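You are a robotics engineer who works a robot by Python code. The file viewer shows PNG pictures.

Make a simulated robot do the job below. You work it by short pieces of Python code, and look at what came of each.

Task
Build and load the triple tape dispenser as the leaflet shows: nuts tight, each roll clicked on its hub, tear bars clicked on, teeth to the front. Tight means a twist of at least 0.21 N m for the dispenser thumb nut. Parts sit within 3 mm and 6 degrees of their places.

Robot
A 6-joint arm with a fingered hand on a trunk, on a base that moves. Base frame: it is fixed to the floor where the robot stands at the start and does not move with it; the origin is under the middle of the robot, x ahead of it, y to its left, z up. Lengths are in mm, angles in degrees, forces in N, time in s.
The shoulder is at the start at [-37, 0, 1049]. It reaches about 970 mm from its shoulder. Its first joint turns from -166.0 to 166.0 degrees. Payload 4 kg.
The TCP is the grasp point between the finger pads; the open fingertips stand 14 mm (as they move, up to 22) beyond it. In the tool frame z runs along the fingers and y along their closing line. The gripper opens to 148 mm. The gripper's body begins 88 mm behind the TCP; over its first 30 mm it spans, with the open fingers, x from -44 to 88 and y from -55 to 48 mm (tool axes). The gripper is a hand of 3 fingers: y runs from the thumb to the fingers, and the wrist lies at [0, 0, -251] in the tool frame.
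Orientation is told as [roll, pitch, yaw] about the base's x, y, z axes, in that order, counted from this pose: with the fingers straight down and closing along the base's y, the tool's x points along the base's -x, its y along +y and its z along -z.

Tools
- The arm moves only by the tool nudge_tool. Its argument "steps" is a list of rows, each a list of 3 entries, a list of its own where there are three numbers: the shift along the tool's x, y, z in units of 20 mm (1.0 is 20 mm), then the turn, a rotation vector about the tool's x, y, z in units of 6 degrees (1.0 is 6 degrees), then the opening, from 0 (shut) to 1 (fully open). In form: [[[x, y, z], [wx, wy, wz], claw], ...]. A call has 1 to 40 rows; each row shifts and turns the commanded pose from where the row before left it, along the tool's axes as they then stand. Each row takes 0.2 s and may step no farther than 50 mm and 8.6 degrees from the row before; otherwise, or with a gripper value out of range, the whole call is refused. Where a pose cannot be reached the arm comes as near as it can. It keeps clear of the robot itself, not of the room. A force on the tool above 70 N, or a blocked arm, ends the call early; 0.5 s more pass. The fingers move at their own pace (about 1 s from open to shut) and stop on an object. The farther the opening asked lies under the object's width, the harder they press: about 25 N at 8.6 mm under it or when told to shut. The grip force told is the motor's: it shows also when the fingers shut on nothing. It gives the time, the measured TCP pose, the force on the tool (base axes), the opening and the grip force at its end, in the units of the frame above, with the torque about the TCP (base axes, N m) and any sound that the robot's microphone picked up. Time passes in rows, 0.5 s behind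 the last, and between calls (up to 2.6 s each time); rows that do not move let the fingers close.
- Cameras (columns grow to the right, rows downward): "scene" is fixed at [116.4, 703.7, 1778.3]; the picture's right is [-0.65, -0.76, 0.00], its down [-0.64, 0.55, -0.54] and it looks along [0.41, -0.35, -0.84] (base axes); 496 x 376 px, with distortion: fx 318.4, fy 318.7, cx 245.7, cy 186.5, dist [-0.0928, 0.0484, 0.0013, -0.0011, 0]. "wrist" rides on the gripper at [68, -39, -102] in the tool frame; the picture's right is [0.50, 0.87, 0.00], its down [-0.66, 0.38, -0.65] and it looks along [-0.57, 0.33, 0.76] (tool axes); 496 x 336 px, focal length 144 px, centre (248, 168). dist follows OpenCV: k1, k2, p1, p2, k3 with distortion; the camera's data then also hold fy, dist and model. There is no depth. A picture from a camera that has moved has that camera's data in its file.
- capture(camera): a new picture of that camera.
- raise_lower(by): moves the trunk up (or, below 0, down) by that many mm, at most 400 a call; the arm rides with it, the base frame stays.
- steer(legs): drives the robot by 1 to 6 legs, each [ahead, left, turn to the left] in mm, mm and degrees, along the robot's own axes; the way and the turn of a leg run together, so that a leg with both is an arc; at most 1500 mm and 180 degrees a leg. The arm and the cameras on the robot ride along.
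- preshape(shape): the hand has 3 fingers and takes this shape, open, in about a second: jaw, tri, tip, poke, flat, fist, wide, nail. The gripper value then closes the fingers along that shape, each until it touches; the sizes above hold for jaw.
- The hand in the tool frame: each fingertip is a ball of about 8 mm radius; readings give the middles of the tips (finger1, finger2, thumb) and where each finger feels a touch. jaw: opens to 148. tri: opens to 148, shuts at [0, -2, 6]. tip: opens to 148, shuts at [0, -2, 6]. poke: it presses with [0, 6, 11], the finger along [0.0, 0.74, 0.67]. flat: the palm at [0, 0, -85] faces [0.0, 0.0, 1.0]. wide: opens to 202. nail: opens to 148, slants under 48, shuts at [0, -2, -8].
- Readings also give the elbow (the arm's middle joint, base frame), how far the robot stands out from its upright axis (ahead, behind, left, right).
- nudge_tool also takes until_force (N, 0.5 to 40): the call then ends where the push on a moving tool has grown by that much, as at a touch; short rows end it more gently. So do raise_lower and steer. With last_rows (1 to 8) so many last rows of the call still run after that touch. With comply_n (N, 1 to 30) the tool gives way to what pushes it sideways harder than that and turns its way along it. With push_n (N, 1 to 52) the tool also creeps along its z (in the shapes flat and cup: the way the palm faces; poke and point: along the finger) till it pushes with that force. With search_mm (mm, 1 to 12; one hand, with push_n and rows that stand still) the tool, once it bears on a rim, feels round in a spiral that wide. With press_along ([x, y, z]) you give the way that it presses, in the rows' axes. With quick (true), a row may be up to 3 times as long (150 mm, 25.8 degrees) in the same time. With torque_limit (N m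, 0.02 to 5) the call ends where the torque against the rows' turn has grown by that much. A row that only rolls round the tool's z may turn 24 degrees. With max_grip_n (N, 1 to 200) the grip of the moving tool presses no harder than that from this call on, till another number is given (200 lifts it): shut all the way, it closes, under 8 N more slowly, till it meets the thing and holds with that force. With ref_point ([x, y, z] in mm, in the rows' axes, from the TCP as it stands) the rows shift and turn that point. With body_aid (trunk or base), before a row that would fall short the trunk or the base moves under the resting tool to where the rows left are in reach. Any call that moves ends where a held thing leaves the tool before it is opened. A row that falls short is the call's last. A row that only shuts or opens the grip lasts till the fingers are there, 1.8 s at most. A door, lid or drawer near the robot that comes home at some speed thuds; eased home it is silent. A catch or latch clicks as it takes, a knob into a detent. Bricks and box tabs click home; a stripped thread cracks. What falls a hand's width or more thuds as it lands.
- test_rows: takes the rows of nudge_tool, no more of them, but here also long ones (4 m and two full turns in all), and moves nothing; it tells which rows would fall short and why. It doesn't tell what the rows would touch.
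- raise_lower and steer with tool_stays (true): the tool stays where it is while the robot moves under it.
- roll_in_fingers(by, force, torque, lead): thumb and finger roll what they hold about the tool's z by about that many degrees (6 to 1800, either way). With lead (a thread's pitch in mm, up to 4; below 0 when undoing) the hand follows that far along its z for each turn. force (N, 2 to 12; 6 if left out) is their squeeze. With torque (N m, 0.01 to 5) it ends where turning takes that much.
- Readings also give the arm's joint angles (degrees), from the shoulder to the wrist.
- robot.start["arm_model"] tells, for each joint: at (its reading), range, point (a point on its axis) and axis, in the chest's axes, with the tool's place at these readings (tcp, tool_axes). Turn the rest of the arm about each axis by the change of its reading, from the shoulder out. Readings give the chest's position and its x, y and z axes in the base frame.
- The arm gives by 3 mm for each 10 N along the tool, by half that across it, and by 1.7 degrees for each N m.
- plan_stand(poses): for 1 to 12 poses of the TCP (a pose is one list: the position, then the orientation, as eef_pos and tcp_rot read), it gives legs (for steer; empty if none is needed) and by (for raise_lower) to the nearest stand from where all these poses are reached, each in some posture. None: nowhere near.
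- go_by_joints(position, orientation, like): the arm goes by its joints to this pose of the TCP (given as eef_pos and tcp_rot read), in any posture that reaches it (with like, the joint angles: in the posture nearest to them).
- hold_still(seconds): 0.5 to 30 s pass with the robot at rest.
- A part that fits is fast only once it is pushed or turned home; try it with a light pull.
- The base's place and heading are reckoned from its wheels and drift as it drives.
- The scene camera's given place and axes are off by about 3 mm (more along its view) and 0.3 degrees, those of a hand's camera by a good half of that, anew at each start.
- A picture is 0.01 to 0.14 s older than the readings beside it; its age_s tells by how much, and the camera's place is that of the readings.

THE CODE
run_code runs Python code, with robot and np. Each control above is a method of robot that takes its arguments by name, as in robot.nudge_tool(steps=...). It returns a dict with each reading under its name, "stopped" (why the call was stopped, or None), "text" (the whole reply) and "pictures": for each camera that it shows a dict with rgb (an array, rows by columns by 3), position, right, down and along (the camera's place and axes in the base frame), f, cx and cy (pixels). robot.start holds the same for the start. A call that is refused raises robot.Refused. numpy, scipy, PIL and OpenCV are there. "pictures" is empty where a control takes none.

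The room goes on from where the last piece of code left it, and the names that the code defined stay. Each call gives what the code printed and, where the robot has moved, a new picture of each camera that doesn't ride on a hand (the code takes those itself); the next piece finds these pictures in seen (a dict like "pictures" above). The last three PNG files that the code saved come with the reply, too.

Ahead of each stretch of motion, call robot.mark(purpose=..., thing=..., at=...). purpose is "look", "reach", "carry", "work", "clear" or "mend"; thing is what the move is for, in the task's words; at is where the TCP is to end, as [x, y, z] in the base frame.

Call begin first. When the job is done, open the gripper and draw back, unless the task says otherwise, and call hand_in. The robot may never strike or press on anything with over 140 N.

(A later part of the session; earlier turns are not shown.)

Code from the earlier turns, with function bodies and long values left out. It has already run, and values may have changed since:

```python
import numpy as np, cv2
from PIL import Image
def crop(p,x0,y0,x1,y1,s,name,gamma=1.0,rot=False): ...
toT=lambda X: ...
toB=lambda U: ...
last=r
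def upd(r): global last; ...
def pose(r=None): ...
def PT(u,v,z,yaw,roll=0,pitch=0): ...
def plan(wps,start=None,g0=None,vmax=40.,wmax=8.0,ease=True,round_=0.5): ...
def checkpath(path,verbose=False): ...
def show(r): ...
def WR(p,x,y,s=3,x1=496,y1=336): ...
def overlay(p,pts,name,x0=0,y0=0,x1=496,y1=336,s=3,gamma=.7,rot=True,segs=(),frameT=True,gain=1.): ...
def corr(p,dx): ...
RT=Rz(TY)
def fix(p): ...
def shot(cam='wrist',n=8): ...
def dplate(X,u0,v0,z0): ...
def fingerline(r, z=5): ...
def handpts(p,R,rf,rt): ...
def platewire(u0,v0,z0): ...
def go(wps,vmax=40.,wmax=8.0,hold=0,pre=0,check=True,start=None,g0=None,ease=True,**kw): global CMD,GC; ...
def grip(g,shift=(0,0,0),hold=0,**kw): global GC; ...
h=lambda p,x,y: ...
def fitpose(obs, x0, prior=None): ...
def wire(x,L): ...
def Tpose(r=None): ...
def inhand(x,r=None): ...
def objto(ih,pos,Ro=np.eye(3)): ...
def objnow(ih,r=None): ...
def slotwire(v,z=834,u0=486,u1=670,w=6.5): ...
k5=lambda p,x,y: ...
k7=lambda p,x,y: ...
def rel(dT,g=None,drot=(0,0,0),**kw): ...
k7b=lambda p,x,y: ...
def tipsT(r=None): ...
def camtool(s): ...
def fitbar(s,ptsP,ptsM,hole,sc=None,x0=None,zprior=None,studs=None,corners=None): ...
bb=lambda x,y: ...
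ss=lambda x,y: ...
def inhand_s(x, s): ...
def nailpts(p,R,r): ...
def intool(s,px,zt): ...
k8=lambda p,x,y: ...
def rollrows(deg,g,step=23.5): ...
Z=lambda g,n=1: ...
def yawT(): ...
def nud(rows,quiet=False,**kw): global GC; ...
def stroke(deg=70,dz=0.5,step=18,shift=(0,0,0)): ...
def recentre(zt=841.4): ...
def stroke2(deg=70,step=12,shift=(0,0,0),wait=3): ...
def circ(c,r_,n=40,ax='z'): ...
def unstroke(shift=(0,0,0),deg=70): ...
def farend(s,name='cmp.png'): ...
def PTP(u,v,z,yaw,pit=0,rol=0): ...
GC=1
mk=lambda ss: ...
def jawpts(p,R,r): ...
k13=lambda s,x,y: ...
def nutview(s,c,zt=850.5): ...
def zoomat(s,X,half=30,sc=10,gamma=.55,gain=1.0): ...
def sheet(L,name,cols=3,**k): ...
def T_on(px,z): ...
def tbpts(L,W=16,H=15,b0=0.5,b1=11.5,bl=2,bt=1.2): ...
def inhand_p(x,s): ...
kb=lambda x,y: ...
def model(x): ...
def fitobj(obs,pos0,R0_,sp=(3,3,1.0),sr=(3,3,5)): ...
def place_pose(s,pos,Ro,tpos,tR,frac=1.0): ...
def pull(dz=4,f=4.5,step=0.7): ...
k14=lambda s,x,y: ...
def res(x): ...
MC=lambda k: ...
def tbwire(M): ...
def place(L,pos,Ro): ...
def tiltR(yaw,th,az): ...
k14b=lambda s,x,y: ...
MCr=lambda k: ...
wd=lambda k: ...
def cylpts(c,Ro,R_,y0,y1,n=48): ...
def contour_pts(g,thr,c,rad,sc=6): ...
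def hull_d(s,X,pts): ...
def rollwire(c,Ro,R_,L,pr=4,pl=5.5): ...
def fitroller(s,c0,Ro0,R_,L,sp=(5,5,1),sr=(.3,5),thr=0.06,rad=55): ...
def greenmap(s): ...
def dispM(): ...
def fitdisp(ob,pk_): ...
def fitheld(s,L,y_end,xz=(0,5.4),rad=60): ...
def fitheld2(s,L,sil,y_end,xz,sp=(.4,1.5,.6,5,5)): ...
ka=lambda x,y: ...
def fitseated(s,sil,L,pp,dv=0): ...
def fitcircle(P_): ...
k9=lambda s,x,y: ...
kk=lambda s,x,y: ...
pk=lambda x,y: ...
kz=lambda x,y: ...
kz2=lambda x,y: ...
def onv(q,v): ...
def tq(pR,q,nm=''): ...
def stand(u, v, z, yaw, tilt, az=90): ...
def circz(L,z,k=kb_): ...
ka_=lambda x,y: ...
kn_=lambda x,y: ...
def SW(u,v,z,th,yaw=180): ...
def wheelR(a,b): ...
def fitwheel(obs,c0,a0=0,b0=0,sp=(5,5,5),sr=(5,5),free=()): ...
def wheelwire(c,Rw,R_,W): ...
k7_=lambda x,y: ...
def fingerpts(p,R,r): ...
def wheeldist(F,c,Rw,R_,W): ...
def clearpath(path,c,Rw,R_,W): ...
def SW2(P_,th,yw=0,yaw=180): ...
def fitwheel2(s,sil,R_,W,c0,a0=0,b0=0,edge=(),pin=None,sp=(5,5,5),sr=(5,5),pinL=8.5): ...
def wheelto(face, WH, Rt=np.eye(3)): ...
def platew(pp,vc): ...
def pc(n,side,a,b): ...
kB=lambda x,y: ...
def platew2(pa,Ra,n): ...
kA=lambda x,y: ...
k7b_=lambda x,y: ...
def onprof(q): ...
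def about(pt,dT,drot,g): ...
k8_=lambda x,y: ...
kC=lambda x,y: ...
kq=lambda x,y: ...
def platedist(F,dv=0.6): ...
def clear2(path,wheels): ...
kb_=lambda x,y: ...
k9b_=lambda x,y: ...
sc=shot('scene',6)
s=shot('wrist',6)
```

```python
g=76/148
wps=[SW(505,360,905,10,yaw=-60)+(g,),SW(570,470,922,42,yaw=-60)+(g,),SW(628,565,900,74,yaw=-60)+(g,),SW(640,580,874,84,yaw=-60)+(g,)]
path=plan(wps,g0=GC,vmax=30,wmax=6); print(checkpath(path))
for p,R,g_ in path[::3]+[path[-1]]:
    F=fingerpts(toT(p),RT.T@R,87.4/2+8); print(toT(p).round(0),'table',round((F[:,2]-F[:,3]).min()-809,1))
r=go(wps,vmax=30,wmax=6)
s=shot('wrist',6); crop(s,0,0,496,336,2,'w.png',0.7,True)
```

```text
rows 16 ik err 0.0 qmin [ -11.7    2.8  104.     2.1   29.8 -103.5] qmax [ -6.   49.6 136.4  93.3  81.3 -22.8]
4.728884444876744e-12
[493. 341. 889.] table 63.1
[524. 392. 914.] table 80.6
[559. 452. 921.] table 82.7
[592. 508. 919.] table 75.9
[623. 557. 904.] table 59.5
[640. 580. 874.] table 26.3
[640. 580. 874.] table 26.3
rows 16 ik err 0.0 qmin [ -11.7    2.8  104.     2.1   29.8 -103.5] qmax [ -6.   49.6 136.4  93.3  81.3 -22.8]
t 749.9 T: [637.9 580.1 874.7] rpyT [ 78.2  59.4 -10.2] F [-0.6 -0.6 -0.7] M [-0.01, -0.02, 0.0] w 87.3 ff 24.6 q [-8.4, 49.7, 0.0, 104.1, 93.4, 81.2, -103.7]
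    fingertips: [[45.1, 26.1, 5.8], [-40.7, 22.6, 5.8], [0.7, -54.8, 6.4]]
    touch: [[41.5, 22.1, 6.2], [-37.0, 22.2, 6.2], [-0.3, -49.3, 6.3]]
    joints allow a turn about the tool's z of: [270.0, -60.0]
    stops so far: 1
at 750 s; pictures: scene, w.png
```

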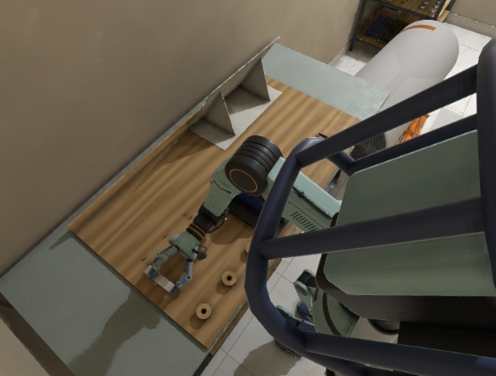

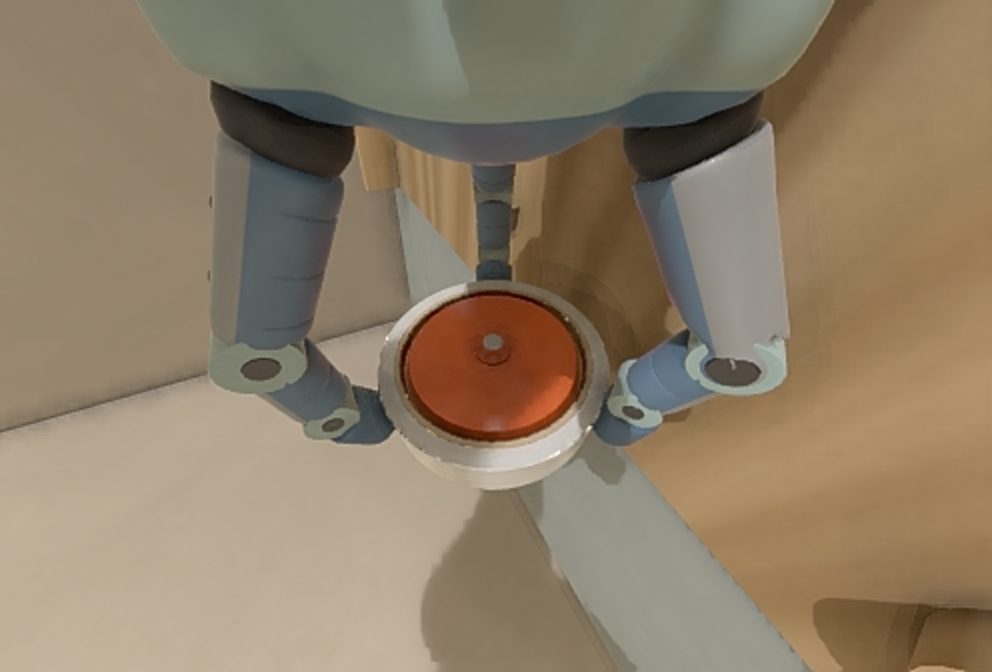

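```python
r=go([rel([0,0,-25])],vmax=5,until_force=2.5)
print(tipsT())
s=shot('wrist',6); crop(s,0,0,496,336,2,'w.png',0.7,True)
```

```text
rows 6 ik err 0.0 qmin [  -8.4   49.8  102.6   93.4   81.3 -105.5] qmax [  -8.3   52.9  104.3   93.6   81.4 -104. ]
t 751.6 T: [638.1 580.1 856. ] rpyT [ 78.   59.4 -10.3] F [0.6 0.3 0.7] M [0.01, 0.03, 0.02] w 87.1 ff 24.8 q [-8.5, 52.3, 0.0, 102.7, 93.7, 81.3, -105.0]
    fingertips: [[46.2, 25.4, 6.1], [-40.0, 24.1, 6.1], [0.5, -52.6, 6.2]]
    touch: [[42.2, 22.2, 5.9], [-36.0, 21.8, 5.7], [0.4, -49.4, 5.7]]
    joints allow a turn about the tool's z of: [270.0, -60.0]
    stops so far: 1
    stopped in row 6: the force on the tool changed by as much as was asked; the commanded pose now lies on the row's line, as far along as the tool got
[[636.9 591.7 907.8]
 [679.  583.8 832.9]
 [592.3 583.4 829.6]]
at 752 s; pictures: scene, w.png
```

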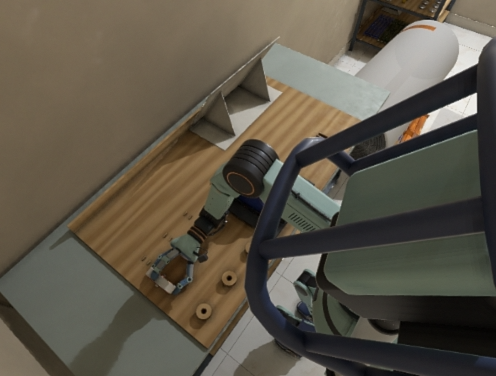

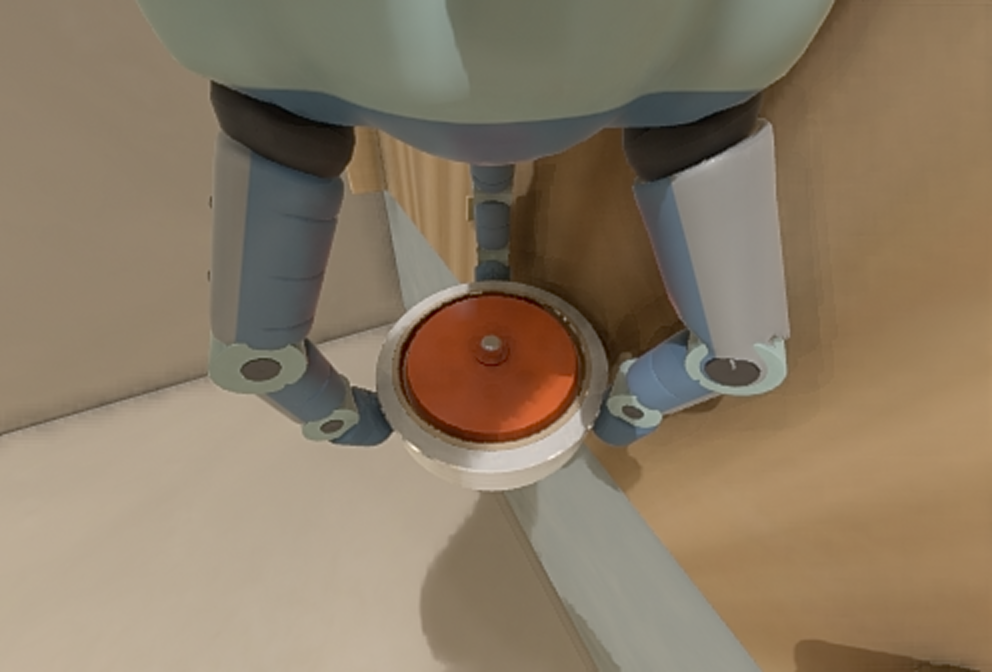

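```python
robot.mark(purpose='clear',thing='last white roll on its hub',at=pose()[0].tolist())
rows=[[[0,0,0],[0,0,0],w/148] for w in (84,88,92,96,100,105,105)]
r=upd(robot.nudge_tool(steps=rows)); GC=105/148; show(r)
s=shot('wrist',6); crop(s,0,0,496,336,2,'w.png',0.7,True)
crop(s,170,70,330,220,6,'w2.png',0.7,True)
```

```text
t 753.7 T: [638.1 580.1 856.1] rpyT [ 78.   59.4 -10.3] F [-0.2 -1.4  0.1] M [-0.01, 0.02, 0.0] w 105.0 ff 0.1 q [-8.5, 52.2, 0.0, 102.8, 93.7, 81.3, -105.0]
    mean force: [0.03, -0.02, -0.1]
    fingertips: [[52.2, 29.7, 6.3], [-52.4, 30.2, 6.0], [-0.1, -61.1, 5.6]]
    joints allow a turn about the tool's z of: [270.0, -60.0]
    stops so far: 1
at 754 s; pictures: scene, w.png, w2.png
```

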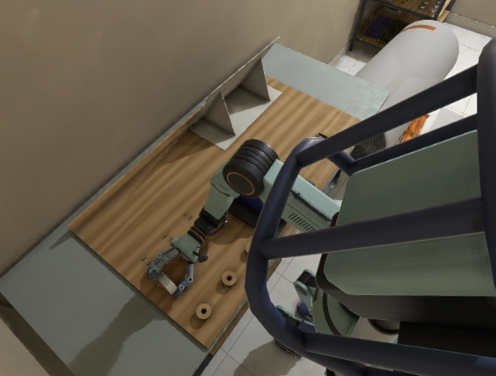

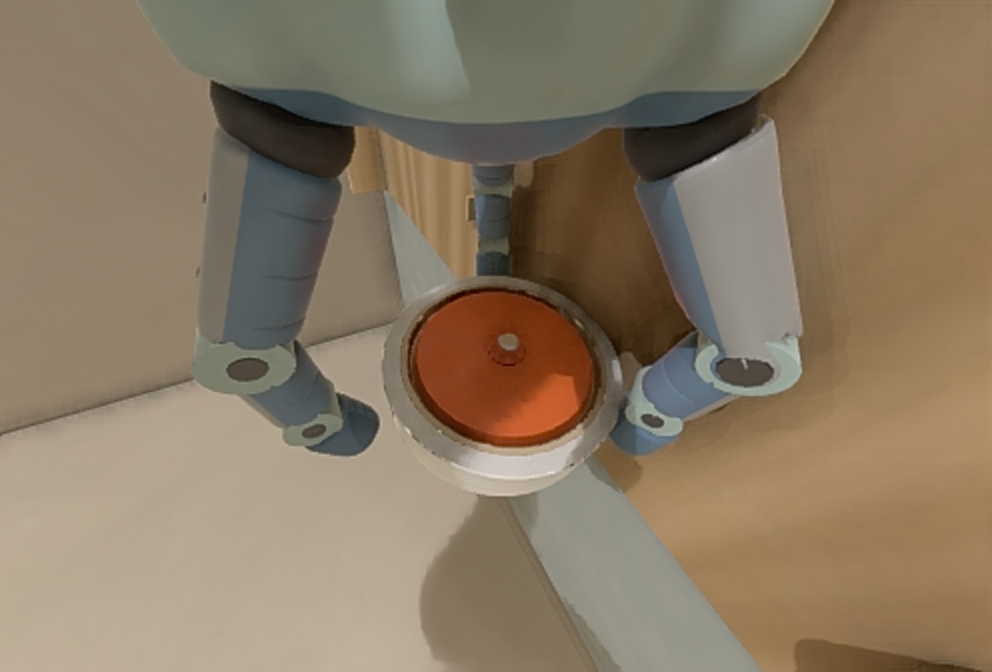

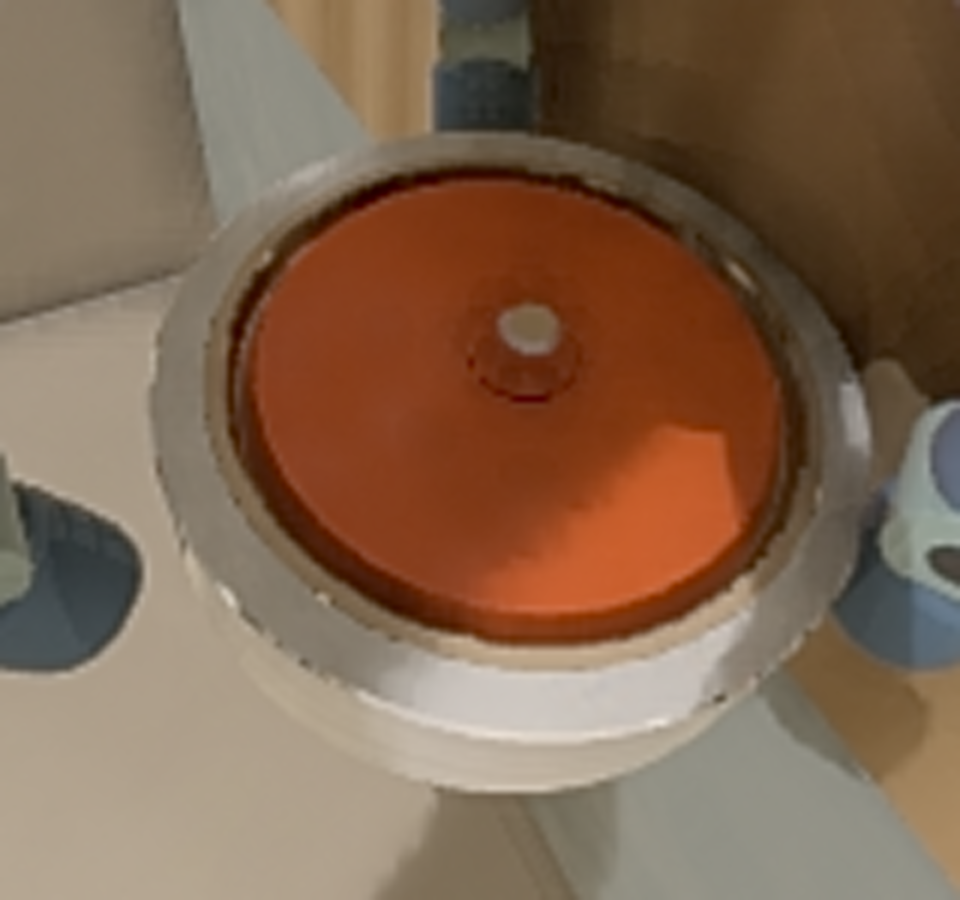

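```python
W_=lambda x,y: WR(s,x,y,6,330,220)
outer=[W_(*q) for q in [(490,131),(370,143),(280,183),(200,260),(152,390),(180,540),(260,640),(400,712),(560,741),(720,702),(820,612),(870,480),(850,350),(770,250),(640,165)]]
hubf=[W_(*q) for q in [(490,181),(380,200),(290,265),(250,370),(280,480),(380,570),(540,614),(680,585),(760,500),(782,410),(750,310),(660,225)]]
back=[W_(*q) for q in [(300,712),(400,768),(520,792),(620,777),(690,738)]]
c,Rw=fitwheel([(47.2,0,outer),(34.5,0,hubf),(47.2,24,back)],[636,573,856],free=(1,))
print(tipsT())
overlay(s,[],'w2.png',170,70,330,220,6,.7,segs=wheelwire(c,Rw,47.2,24))
sA=s
```

```text
face [629.1 569.8 854. ] yaw -4.0 slope -1.4 dR [0.6] sd [0.1 0.1 0.1 0.2 0.2 0.1] rms 0.44
[[637.6 592.7 915.2]
 [690.5 582.9 825.4]
 [585.2 582.3 825. ]]
at 754 s; pictures: w2.png
```

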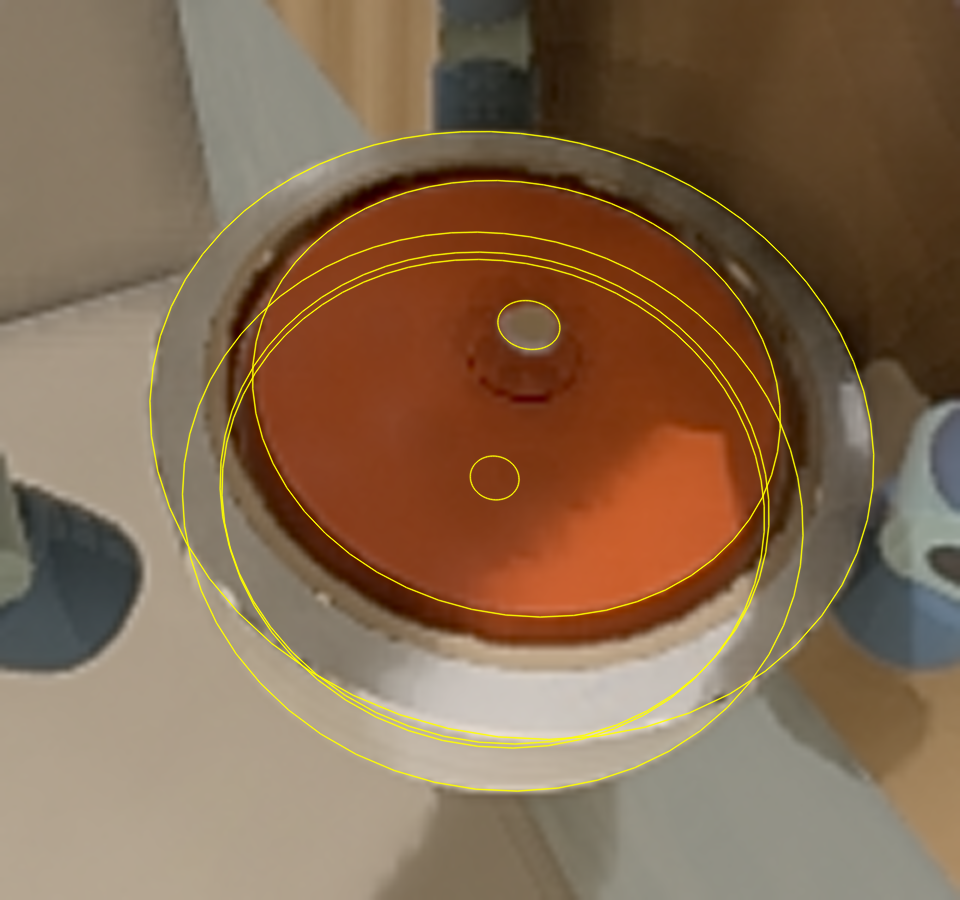

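```python
cW=np.array([629.1,569.8,856.2]); RwW=wheelR(-4,0)
wps=[SW(631,572,865,82,yaw=-60)+(128/148,),SW(629,556,880,72,yaw=-58)+(134/148,),SW(629,552,912,48,yaw=-45)+(130/148,),SW(629,568,935,18,yaw=-20)+(105/148,),PT(630,582,925,-4)+(70/148,)]
path=plan(wps,g0=GC,vmax=14,wmax=6); print(checkpath(path))
clearpath(path,cW,RwW,47.2,24)
```

```text
rows 19 ik err 0.0 qmin [ -37.3   21.1   89.5   -7.4   42.8 -105. ] qmax [ -7.   50.3 111.1  92.9  80.4 -47.4]
1.2219014510671627e-11
[633. 576. 861.] 118 wheel 4.7 table 8.6
[630. 566. 870.] 130 wheel 11.4 table 13.7
[629. 557. 878.] 133 wheel 15.1 table 20.6
[629. 555. 886.] 133 wheel 17.5 table 26.9
[629. 553. 894.] 132 wheel 20.3 table 33.4
[629. 553. 901.] 132 wheel 23.7 table 40.1
[629. 552. 908.] 131 wheel 27.5 table 46.5
[629. 552. 913.] 129 wheel 30.8 table 52.4
[629. 553. 918.] 125 wheel 32.0 table 59.1
[629. 555. 923.] 122 wheel 33.4 table 66.2
[629. 557. 927.] 118 wheel 35.3 table 73.4
[629. 560. 931.] 114 wheel 37.5 table 80.3
[629. 564. 933.] 110 wheel 39.2 table 86.5
[629. 567. 935.] 106 wheel 39.7 table 91.6
[629. 570. 935.] 100 wheel 37.1 table 96.0
[629. 573. 933.] 91 wheel 32.2 table 99.3
[630. 577. 931.] 82 wheel 26.6 table 101.0
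[630. 580. 927.] 74 wheel 20.7 table 101.0
[630. 582. 925.] 70 wheel 18.1 table 100.5
at 754 s; pictures: none, as the robot has not moved
```

```python
robot.mark(purpose='reach',thing='last white roll on its hub',at=toB([630,582,891]).tolist())
r=go(wps[:2]+[SW(629,553,896,60,yaw=-52)+(132/148,)],vmax=14,wmax=6)
s=shot('wrist',6); crop(s,0,0,496,336,2,'w.png',0.7,True)
overlay(s,[],'w2.png',140,40,360,250,4,.7,segs=wheelwire(c,Rw,47.2,24))
```

```text
rows 6 ik err 0.0 qmin [  -9.5   32.4  104.8   80.7   58.9 -105. ] qmax [ -7.   50.3 111.6  92.9  80.4 -97.5]
t 755.2 T: [628.6 552.8 896.4] rpyT [ 46.9  43.2 -32.5] F [-0.  -0.6  0.1] M [0.02, -0.0, 0.01] w 134.2 ff 0.0 q [-9.5, 32.8, 0.0, 111.1, 80.5, 59.2, -97.3]
    fingertips: [[63.9, 38.3, 7.1], [-63.6, 37.2, 5.9], [0.0, -74.4, 5.8]]
    joints allow a turn about the tool's z of: [270.0, -70.0]
    stops so far: 1
at 755 s; pictures: scene, w.png, w2.png
```

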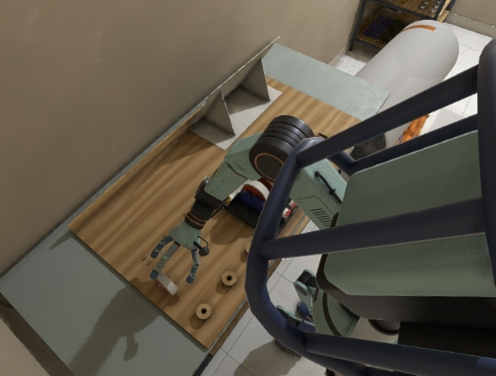

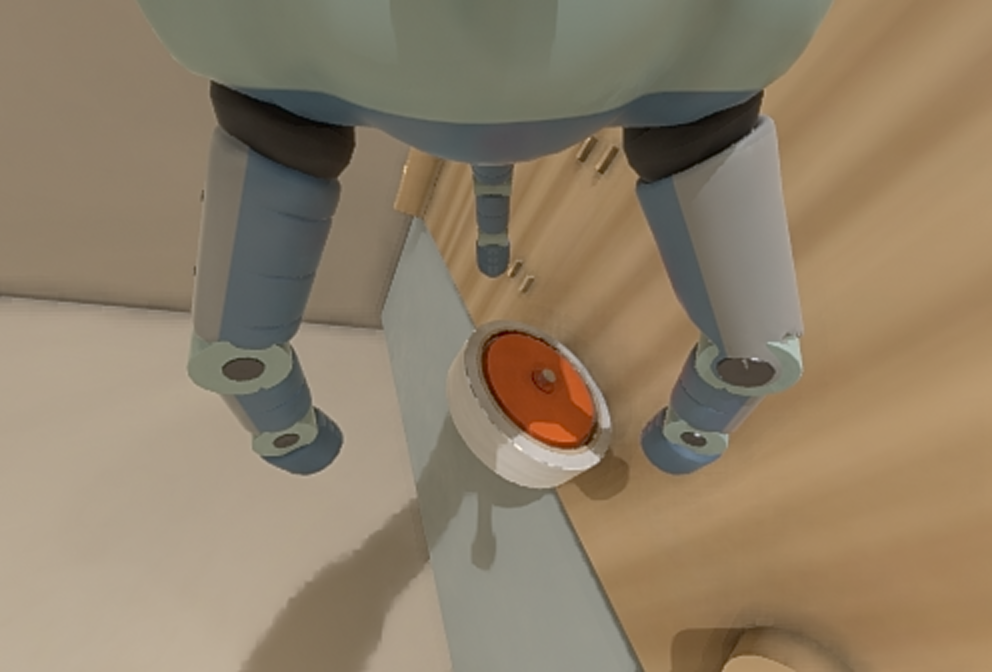

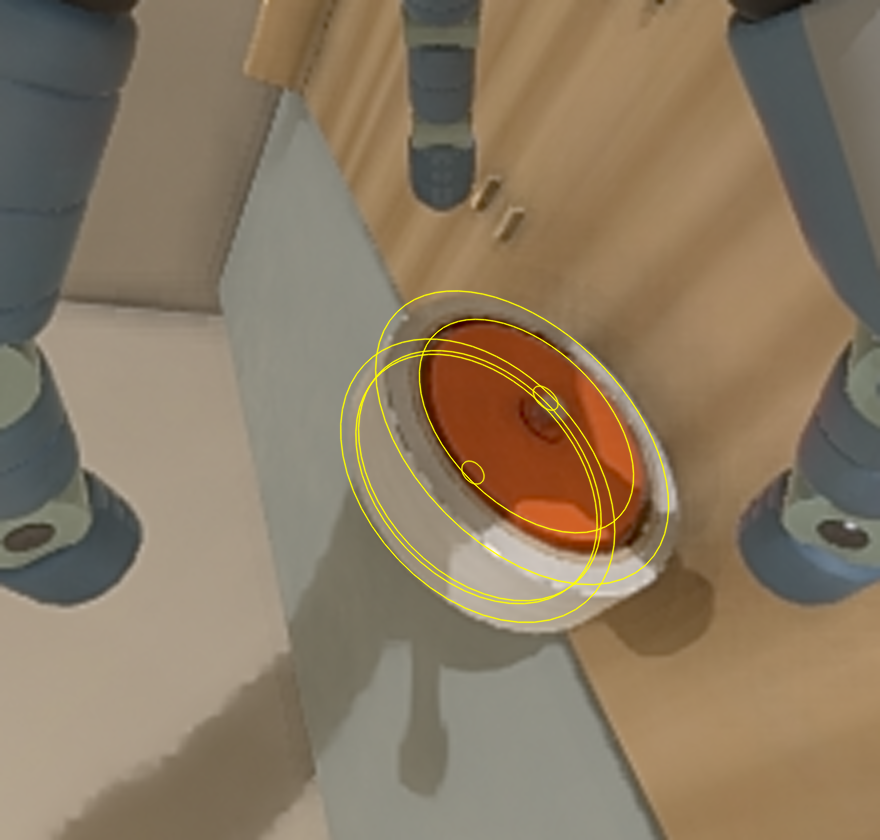

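```python
sB=s
s=shot('wrist',6)
print(s['r']['time'] if 'time' in s['r'] else None, np.abs(s['rgb'][88:180,185:280].astype(float)-sB['rgb'][88:180,185:280]).mean())
a=np.hstack([overlay(q,[],None,180,80,290,190,5,.7,segs=wheelwire(c,Rw,47.2,24)[:2]) for q in (sB,s)])
Image.fromarray(a).save('w2.png')
crop(s,180,80,290,190,8,'w.png',0.7,True)
```

```text
755.2 0.8896898147460388
at 755 s; pictures: w2.png, w.png
```

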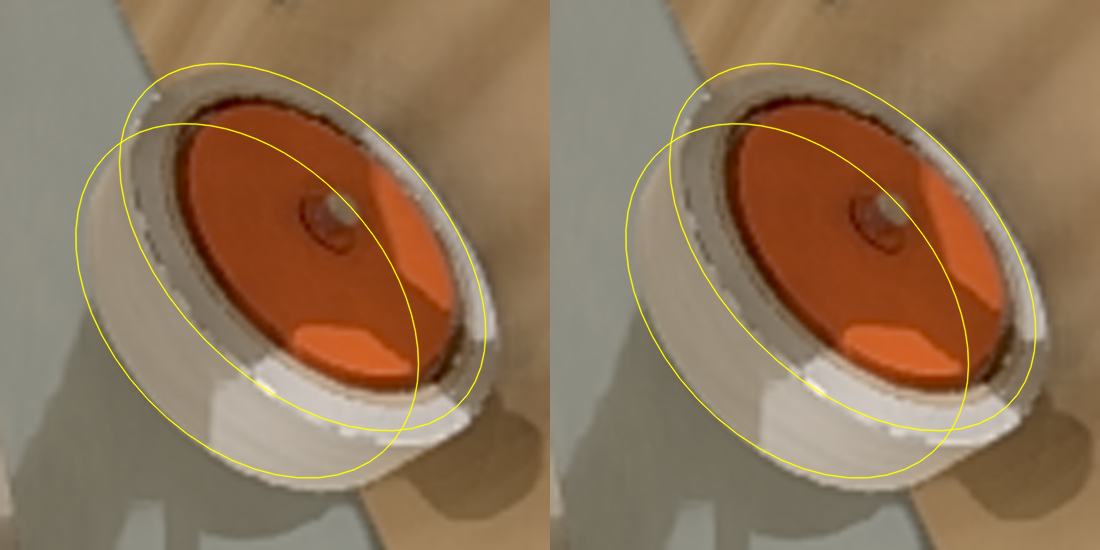

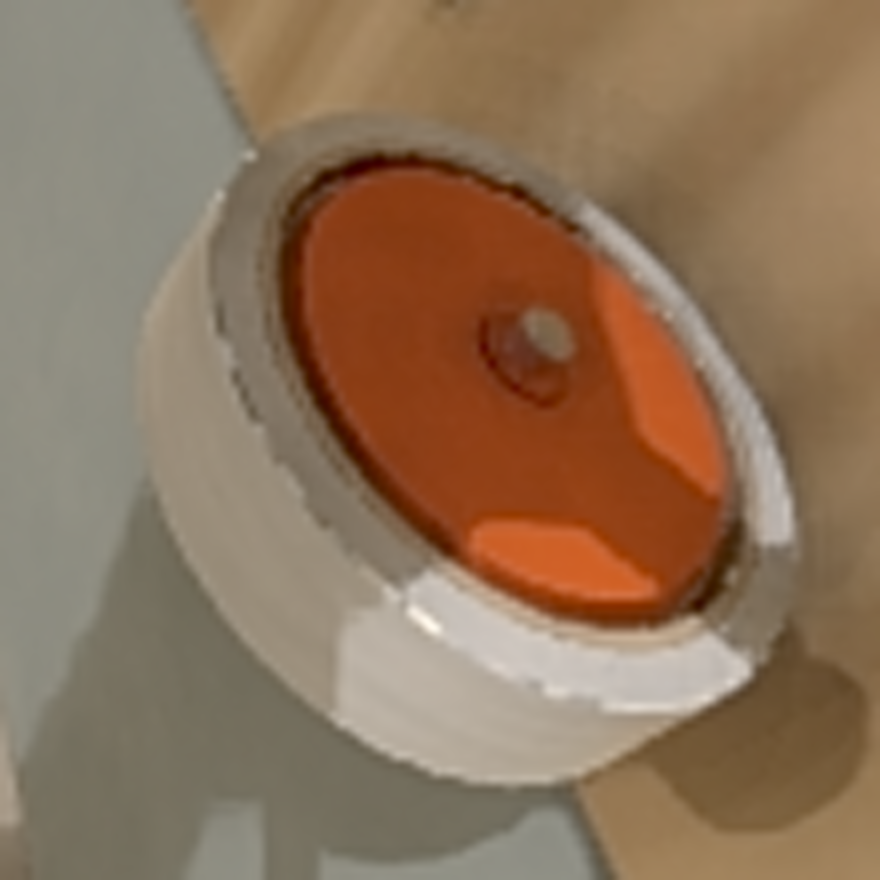

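```python
W_=lambda x,y: WR(s,x,y,8,290,190)
outer=[W_(*q) for q in [(380,110),(290,128),(230,190),(212,280),(250,400),(330,525),(440,635),(545,692),(650,711),(750,670),(797,560),(770,420),(690,295),(585,198),(480,135)]]
hubf=[W_(*q) for q in [(400,166),(330,200),(303,280),(330,390),(400,490),(470,550),(560,592),(640,598),(705,560),(728,480)]]
back=[W_(*q) for q in [(140,380),(155,490),(220,610),(320,715),(420,770),(520,787)]]
c,Rw=fitwheel([(47.2,0,outer),(35.0,0,hubf),(47.2,24,back)],[625,570,855],a0=-4)
overlay(s,[],'w2.png',180,80,290,190,8,.7,segs=wheelwire(c,Rw,47.2,24))
print(robot.capture(camera='wrist')['text'])
```

```text
face [625.9 568.8 852.5] yaw -4.2 slope -0.4 dR [] sd [0.1 0.2 0.2 0.2 0.2] rms 0.27
taken
at 755 s; pictures: w2.png
```

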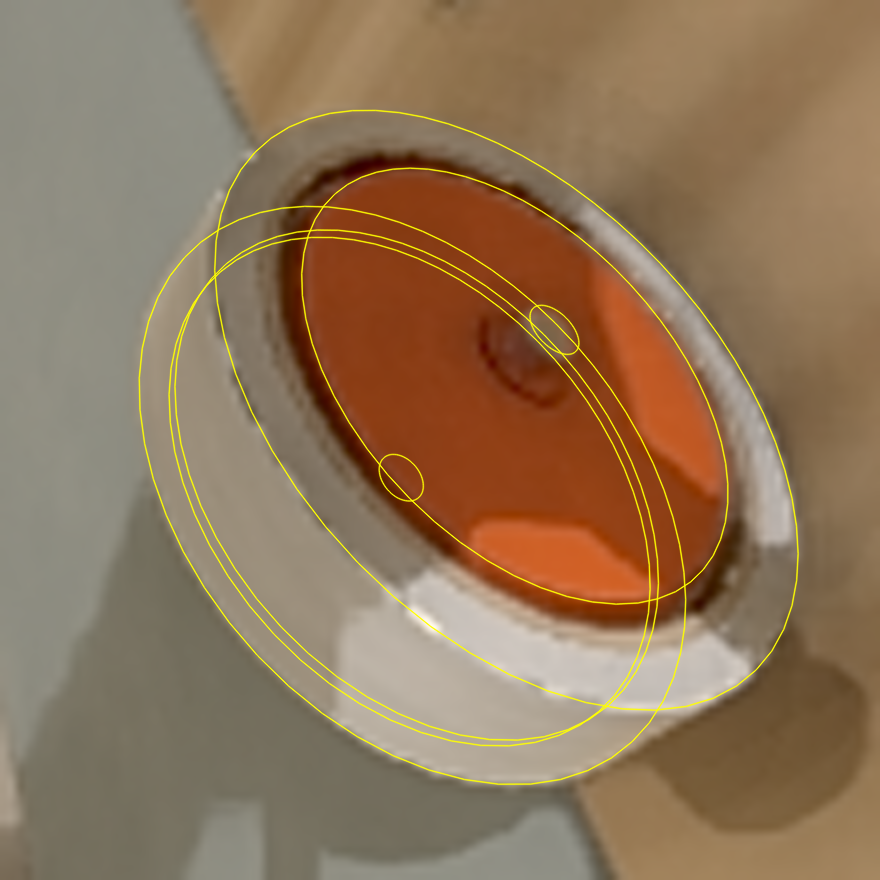

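```python
cW=np.array([625.9,568.8,856.2]); RwW=wheelR(-4.2,0)
wps=[SW(628,555,914,46,yaw=-43)+(124/148,),SW(627.5,573,932,18,yaw=-20)+(95/148,),PT(627.4,589,920,-4.2)+(64/148,)]
path=plan(wps,g0=GC,vmax=16,wmax=7); print(checkpath(path))
clearpath(path,cW,RwW,47.2,24)
r=go(wps,vmax=16,wmax=7)
s=shot('wrist',6); crop(s,0,0,496,336,2,'w.png',0.7,True)
overlay(s,[],'w2.png',180,60,320,190,7,.7,segs=wheelwire(cW,RwW,47.2,24))
crop(s,180,60,320,190,7,'w3.png',0.7,True)
```

```text
rows 12 ik err 0.0 qmin [-38.   21.4  89.3  -7.5  42.2 -95.7] qmax [-10.4  30.4 111.5  77.8  56.3 -46.4]
2.7993386368658384e-11
[628. 553. 901.] 130 wheel 24.5 table 40.1
[628. 554. 909.] 127 wheel 27.1 table 48.3
[628. 555. 915.] 123 wheel 29.6 table 55.6
[628. 557. 920.] 118 wheel 30.6 table 63.4
[628. 561. 924.] 112 wheel 32.3 table 71.5
[628. 565. 928.] 106 wheel 34.3 table 79.2
[628. 569. 931.] 101 wheel 35.3 table 86.1
[628. 573. 932.] 95 wheel 34.8 table 91.6
[627. 577. 931.] 86 wheel 29.9 table 95.7
[627. 582. 928.] 77 wheel 24.1 table 97.2
[627. 587. 923.] 68 wheel 17.0 table 96.5
[627. 589. 920.] 64 wheel 12.9 table 95.5
rows 12 ik err 0.0 qmin [-38.   21.4  89.3  -7.5  42.2 -95.7] qmax [-10.4  30.4 111.5  77.8  56.3 -46.4]
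t 758.1 T: [628.1 591.2 920.8] rpyT [ 0.  -0.2 -4.2] F [ 0.1  0.1 -0.6] M [-0.0, -0.01, 0.01] w 61.3 ff 0.0 q [-38.2, 28.9, 0.0, 88.7, -7.8, 54.6, -46.1]
    fingertips: [[32.7, 18.8, 4.0], [-31.8, 17.5, 4.9], [0.1, -38.2, 5.1]]
    joints allow a turn about the tool's z of: [210.0, -120.0]
    stops so far: 1
at 758 s; pictures: scene, w.png, w2.png, w3.png
```

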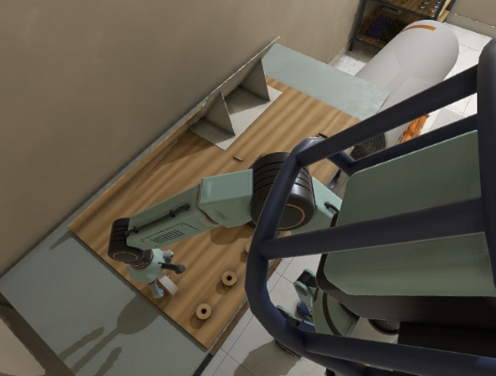

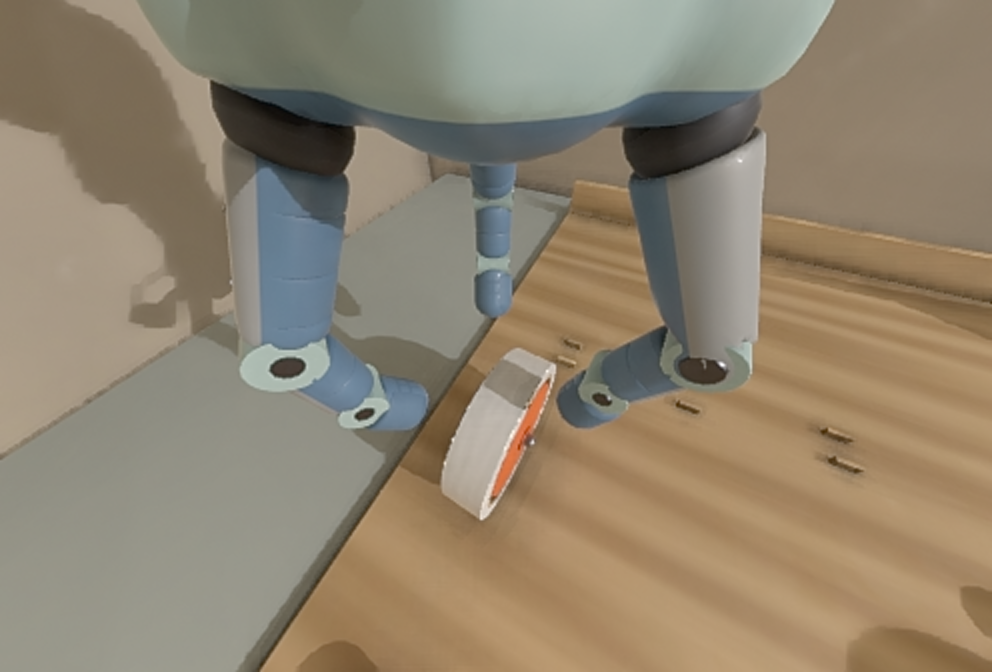

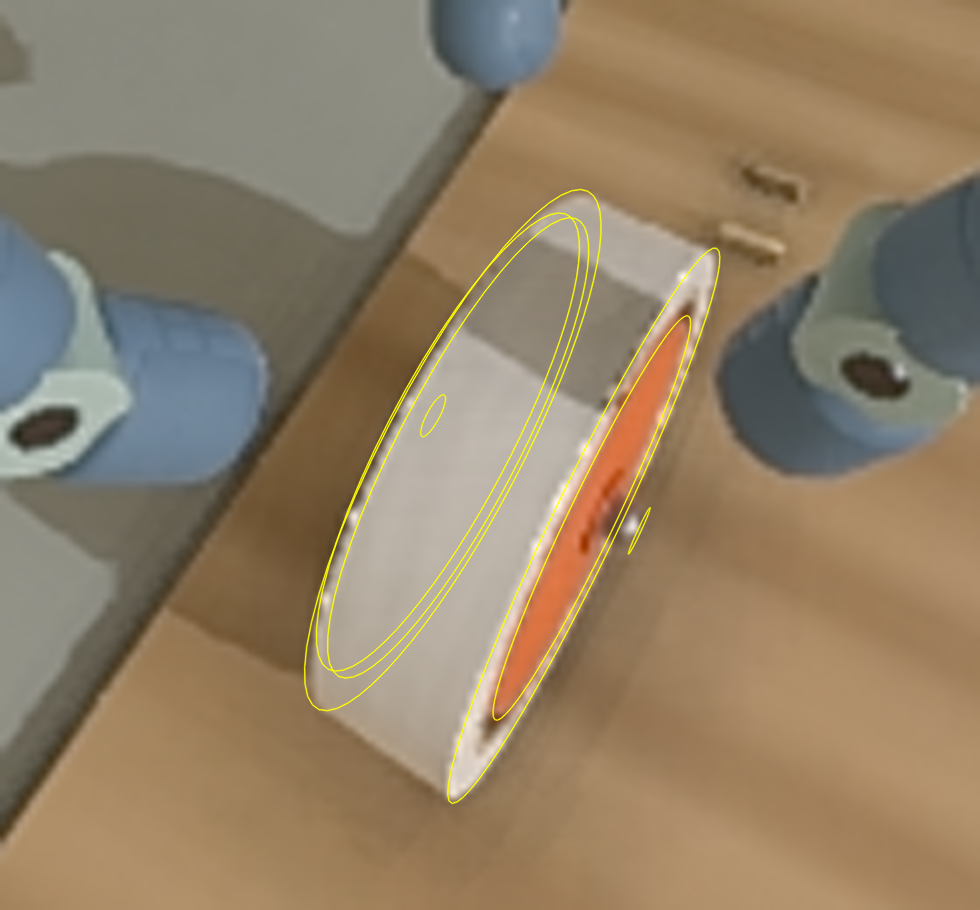

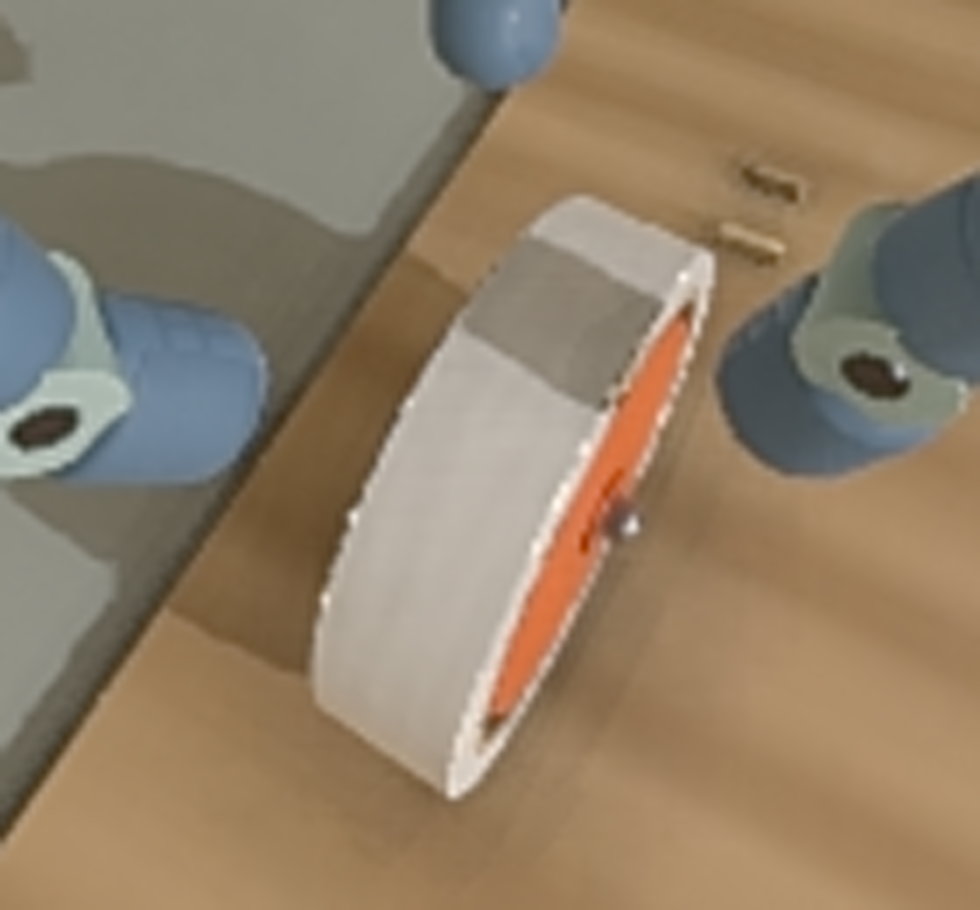

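```python
W_=lambda x,y: WR(s,x,y,7,320,190)
sil=[W_(*q) for q in [(585,196),(540,218),(500,262),(455,325),(405,405),(355,510),(326,597),(313,680),(325,712),(385,757),(452,799),(485,770),(540,675),(585,585),(660,420),(700,320),(714,262),(650,225)]]
edge=[W_(*q) for q in [(690,262),(655,315),(612,395),(580,450),(535,545),(490,645),(455,735)]]
hubf=[W_(*q) for q in [(688,316),(660,345),(620,410),(560,525),(520,615),(492,700),(497,716),(525,685),(565,610),(650,440),(680,360)]]
c,Rw=fitwheel2(s,sil,47.0,24,cW,-4.2,0,edge=[(47.0,0,edge),(35,0,hubf)],pin=W_(634,522),pinL=-6.7)
overlay(s,[],'w2.png',180,60,320,190,7,.7,segs=wheelwire(c,Rw,47.0,24))
print(toT(s['position']), Tpose()[0])
```

```text
face [626.4 568.8 854.7] yaw -3.4 slope 0.4 sd [0.2 0.1 0.4 0.1 0.1] rms 1.33 | in tool [  1.4 -21.7  64.7] [ 0.7 -0.4]
[ 559.6  555.1 1020.9] [628.1 591.2 920.8]
at 758 s; pictures: w2.png
```

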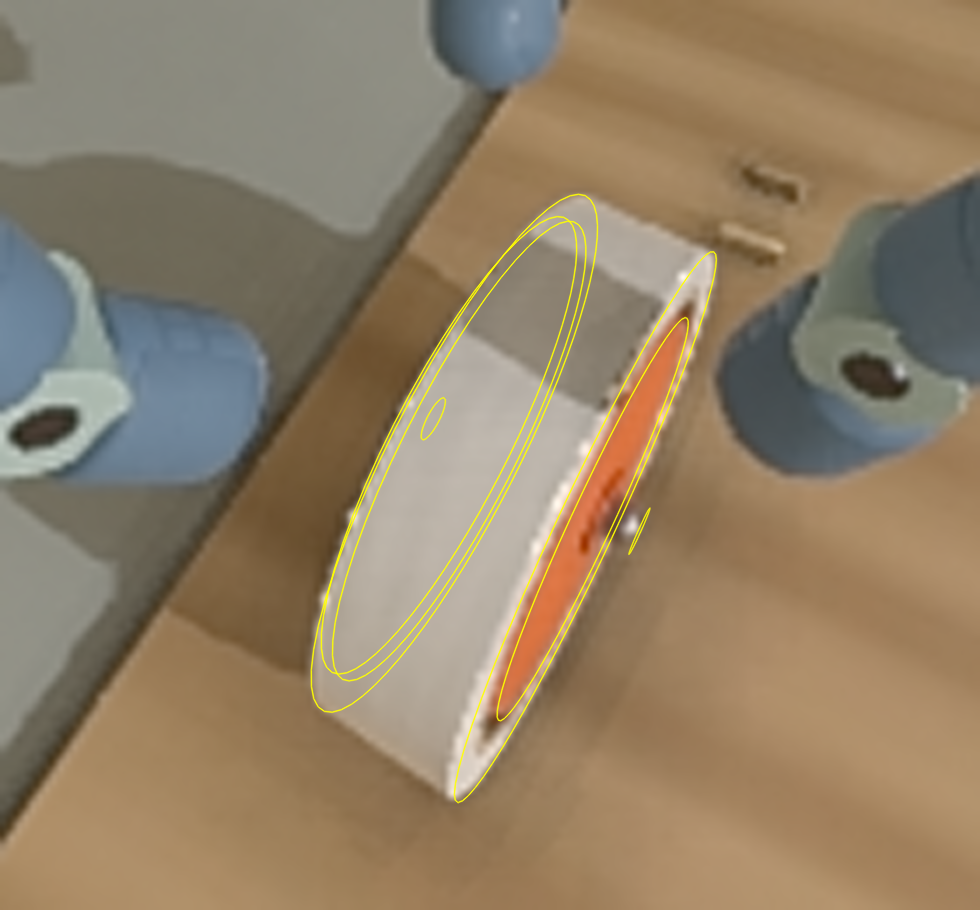

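```python
Pc,Rc=camtool(s); print(Pc, Tpose()[0])
d=Rc@(Rc.T@(c-Pc)-np.array([0,-20.8,35.0])); print(d)
r=go([rel(d,64/148,(0,0,0.4))],vmax=10,until_force=3)
s=shot('wrist',6); crop(s,0,0,496,336,2,'w.png',0.7,True)
crop(s,170,70,330,210,6,'w3.png',0.7,True)
```

```text
[629.1 590.4 919.3] [628.1 591.2 920.8]
[ -1.3  -0.8 -29.7]
rows 4 ik err 0.0 qmin [-38.2  29.   89.3  -8.   50.8 -46.2] qmax [-37.9  30.8  90.6  -7.8  53.9 -46.1]
t 759.7 T: [625.8 588.6 888.9] rpyT [ 0.  -0.2 -3.7] F [ 0.5 -0.2  1. ] M [-0.01, 0.01, 0.02] w 64.3 ff 0.1 q [-37.8, 31.0, 0.0, 90.8, -8.1, 50.5, -46.3]
    fingertips: [[35.0, 20.2, 6.6], [-34.1, 19.9, 6.3], [0.2, -40.2, 5.9]]
    joints allow a turn about the tool's z of: [220.0, -120.0]
    stops so far: 1
at 760 s; pictures: scene, w.png, w3.png
```

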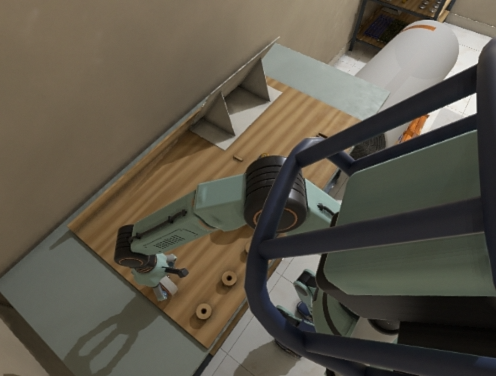

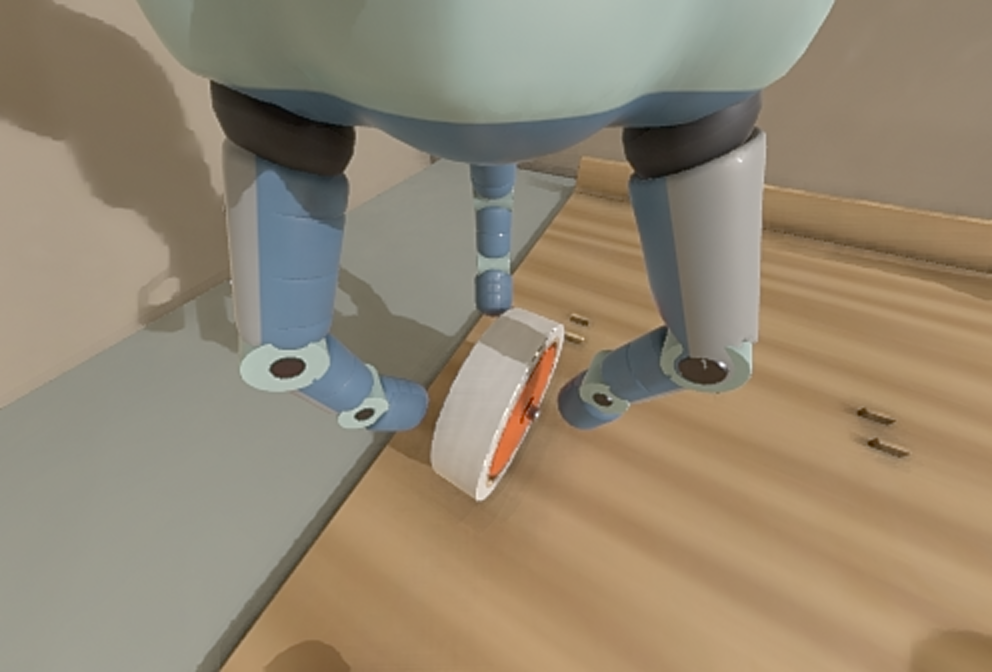

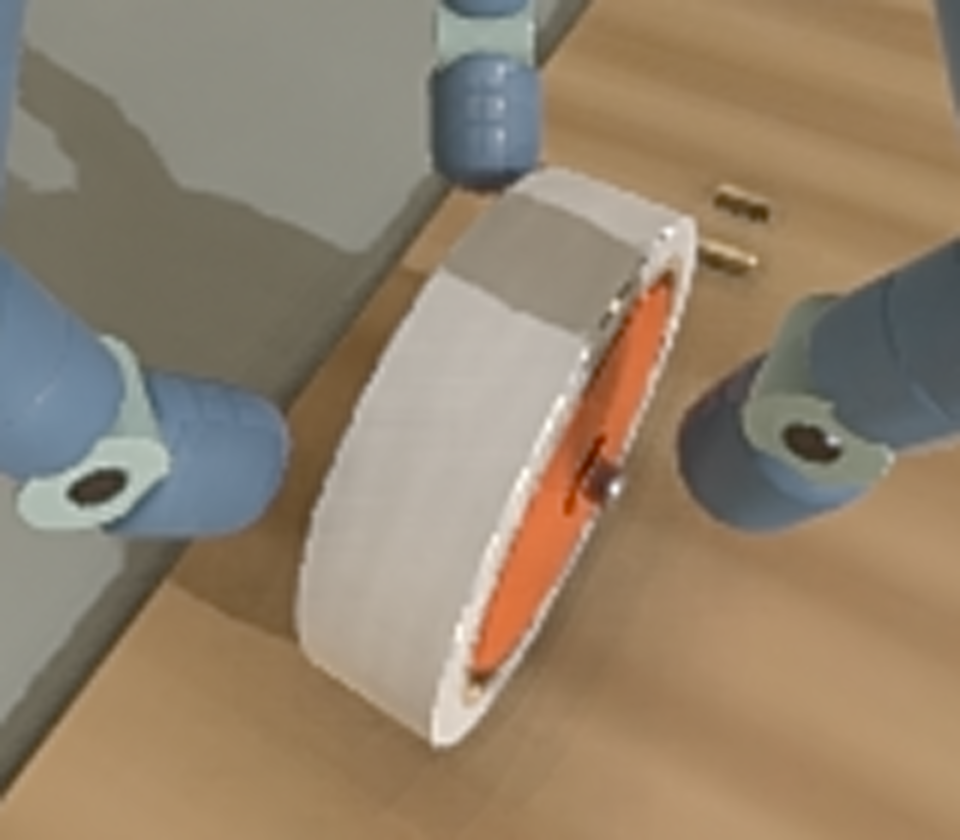

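```python
W_=lambda x,y: WR(s,x,y,6,330,210)
sil=[W_(*q) for q in [(555,168),(515,185),(480,218),(440,270),(385,360),(335,460),(305,560),(298,635),(310,660),(370,702),(438,748),(470,722),(520,650),(570,562),(650,385),(685,290),(696,228),(630,192)]]
edge=[W_(*q) for q in [(668,233),(640,268),(606,320),(555,408),(500,535),(460,635)]]
c,Rw=fitwheel2(s,sil,47.0,24,cW,-3.8,0,edge=[(47.0,0,edge)],pin=W_(614,487),pinL=-6.7)
overlay(s,[],'w2.png',170,70,330,210,6,.7,segs=wheelwire(c,Rw,47.0,24))
Pc,Rc=camtool(s); print(Pc)
```

```text
face [625.1 568.6 852.7] yaw -3.5 slope 0.5 sd [0.1 0.1 0.3 0.2 0.1] rms 0.35 | in tool [ -1.2 -19.5  36.2] [ 0.2 -0.5]
[625.  588.2 888.9]
at 760 s; pictures: w2.png
```

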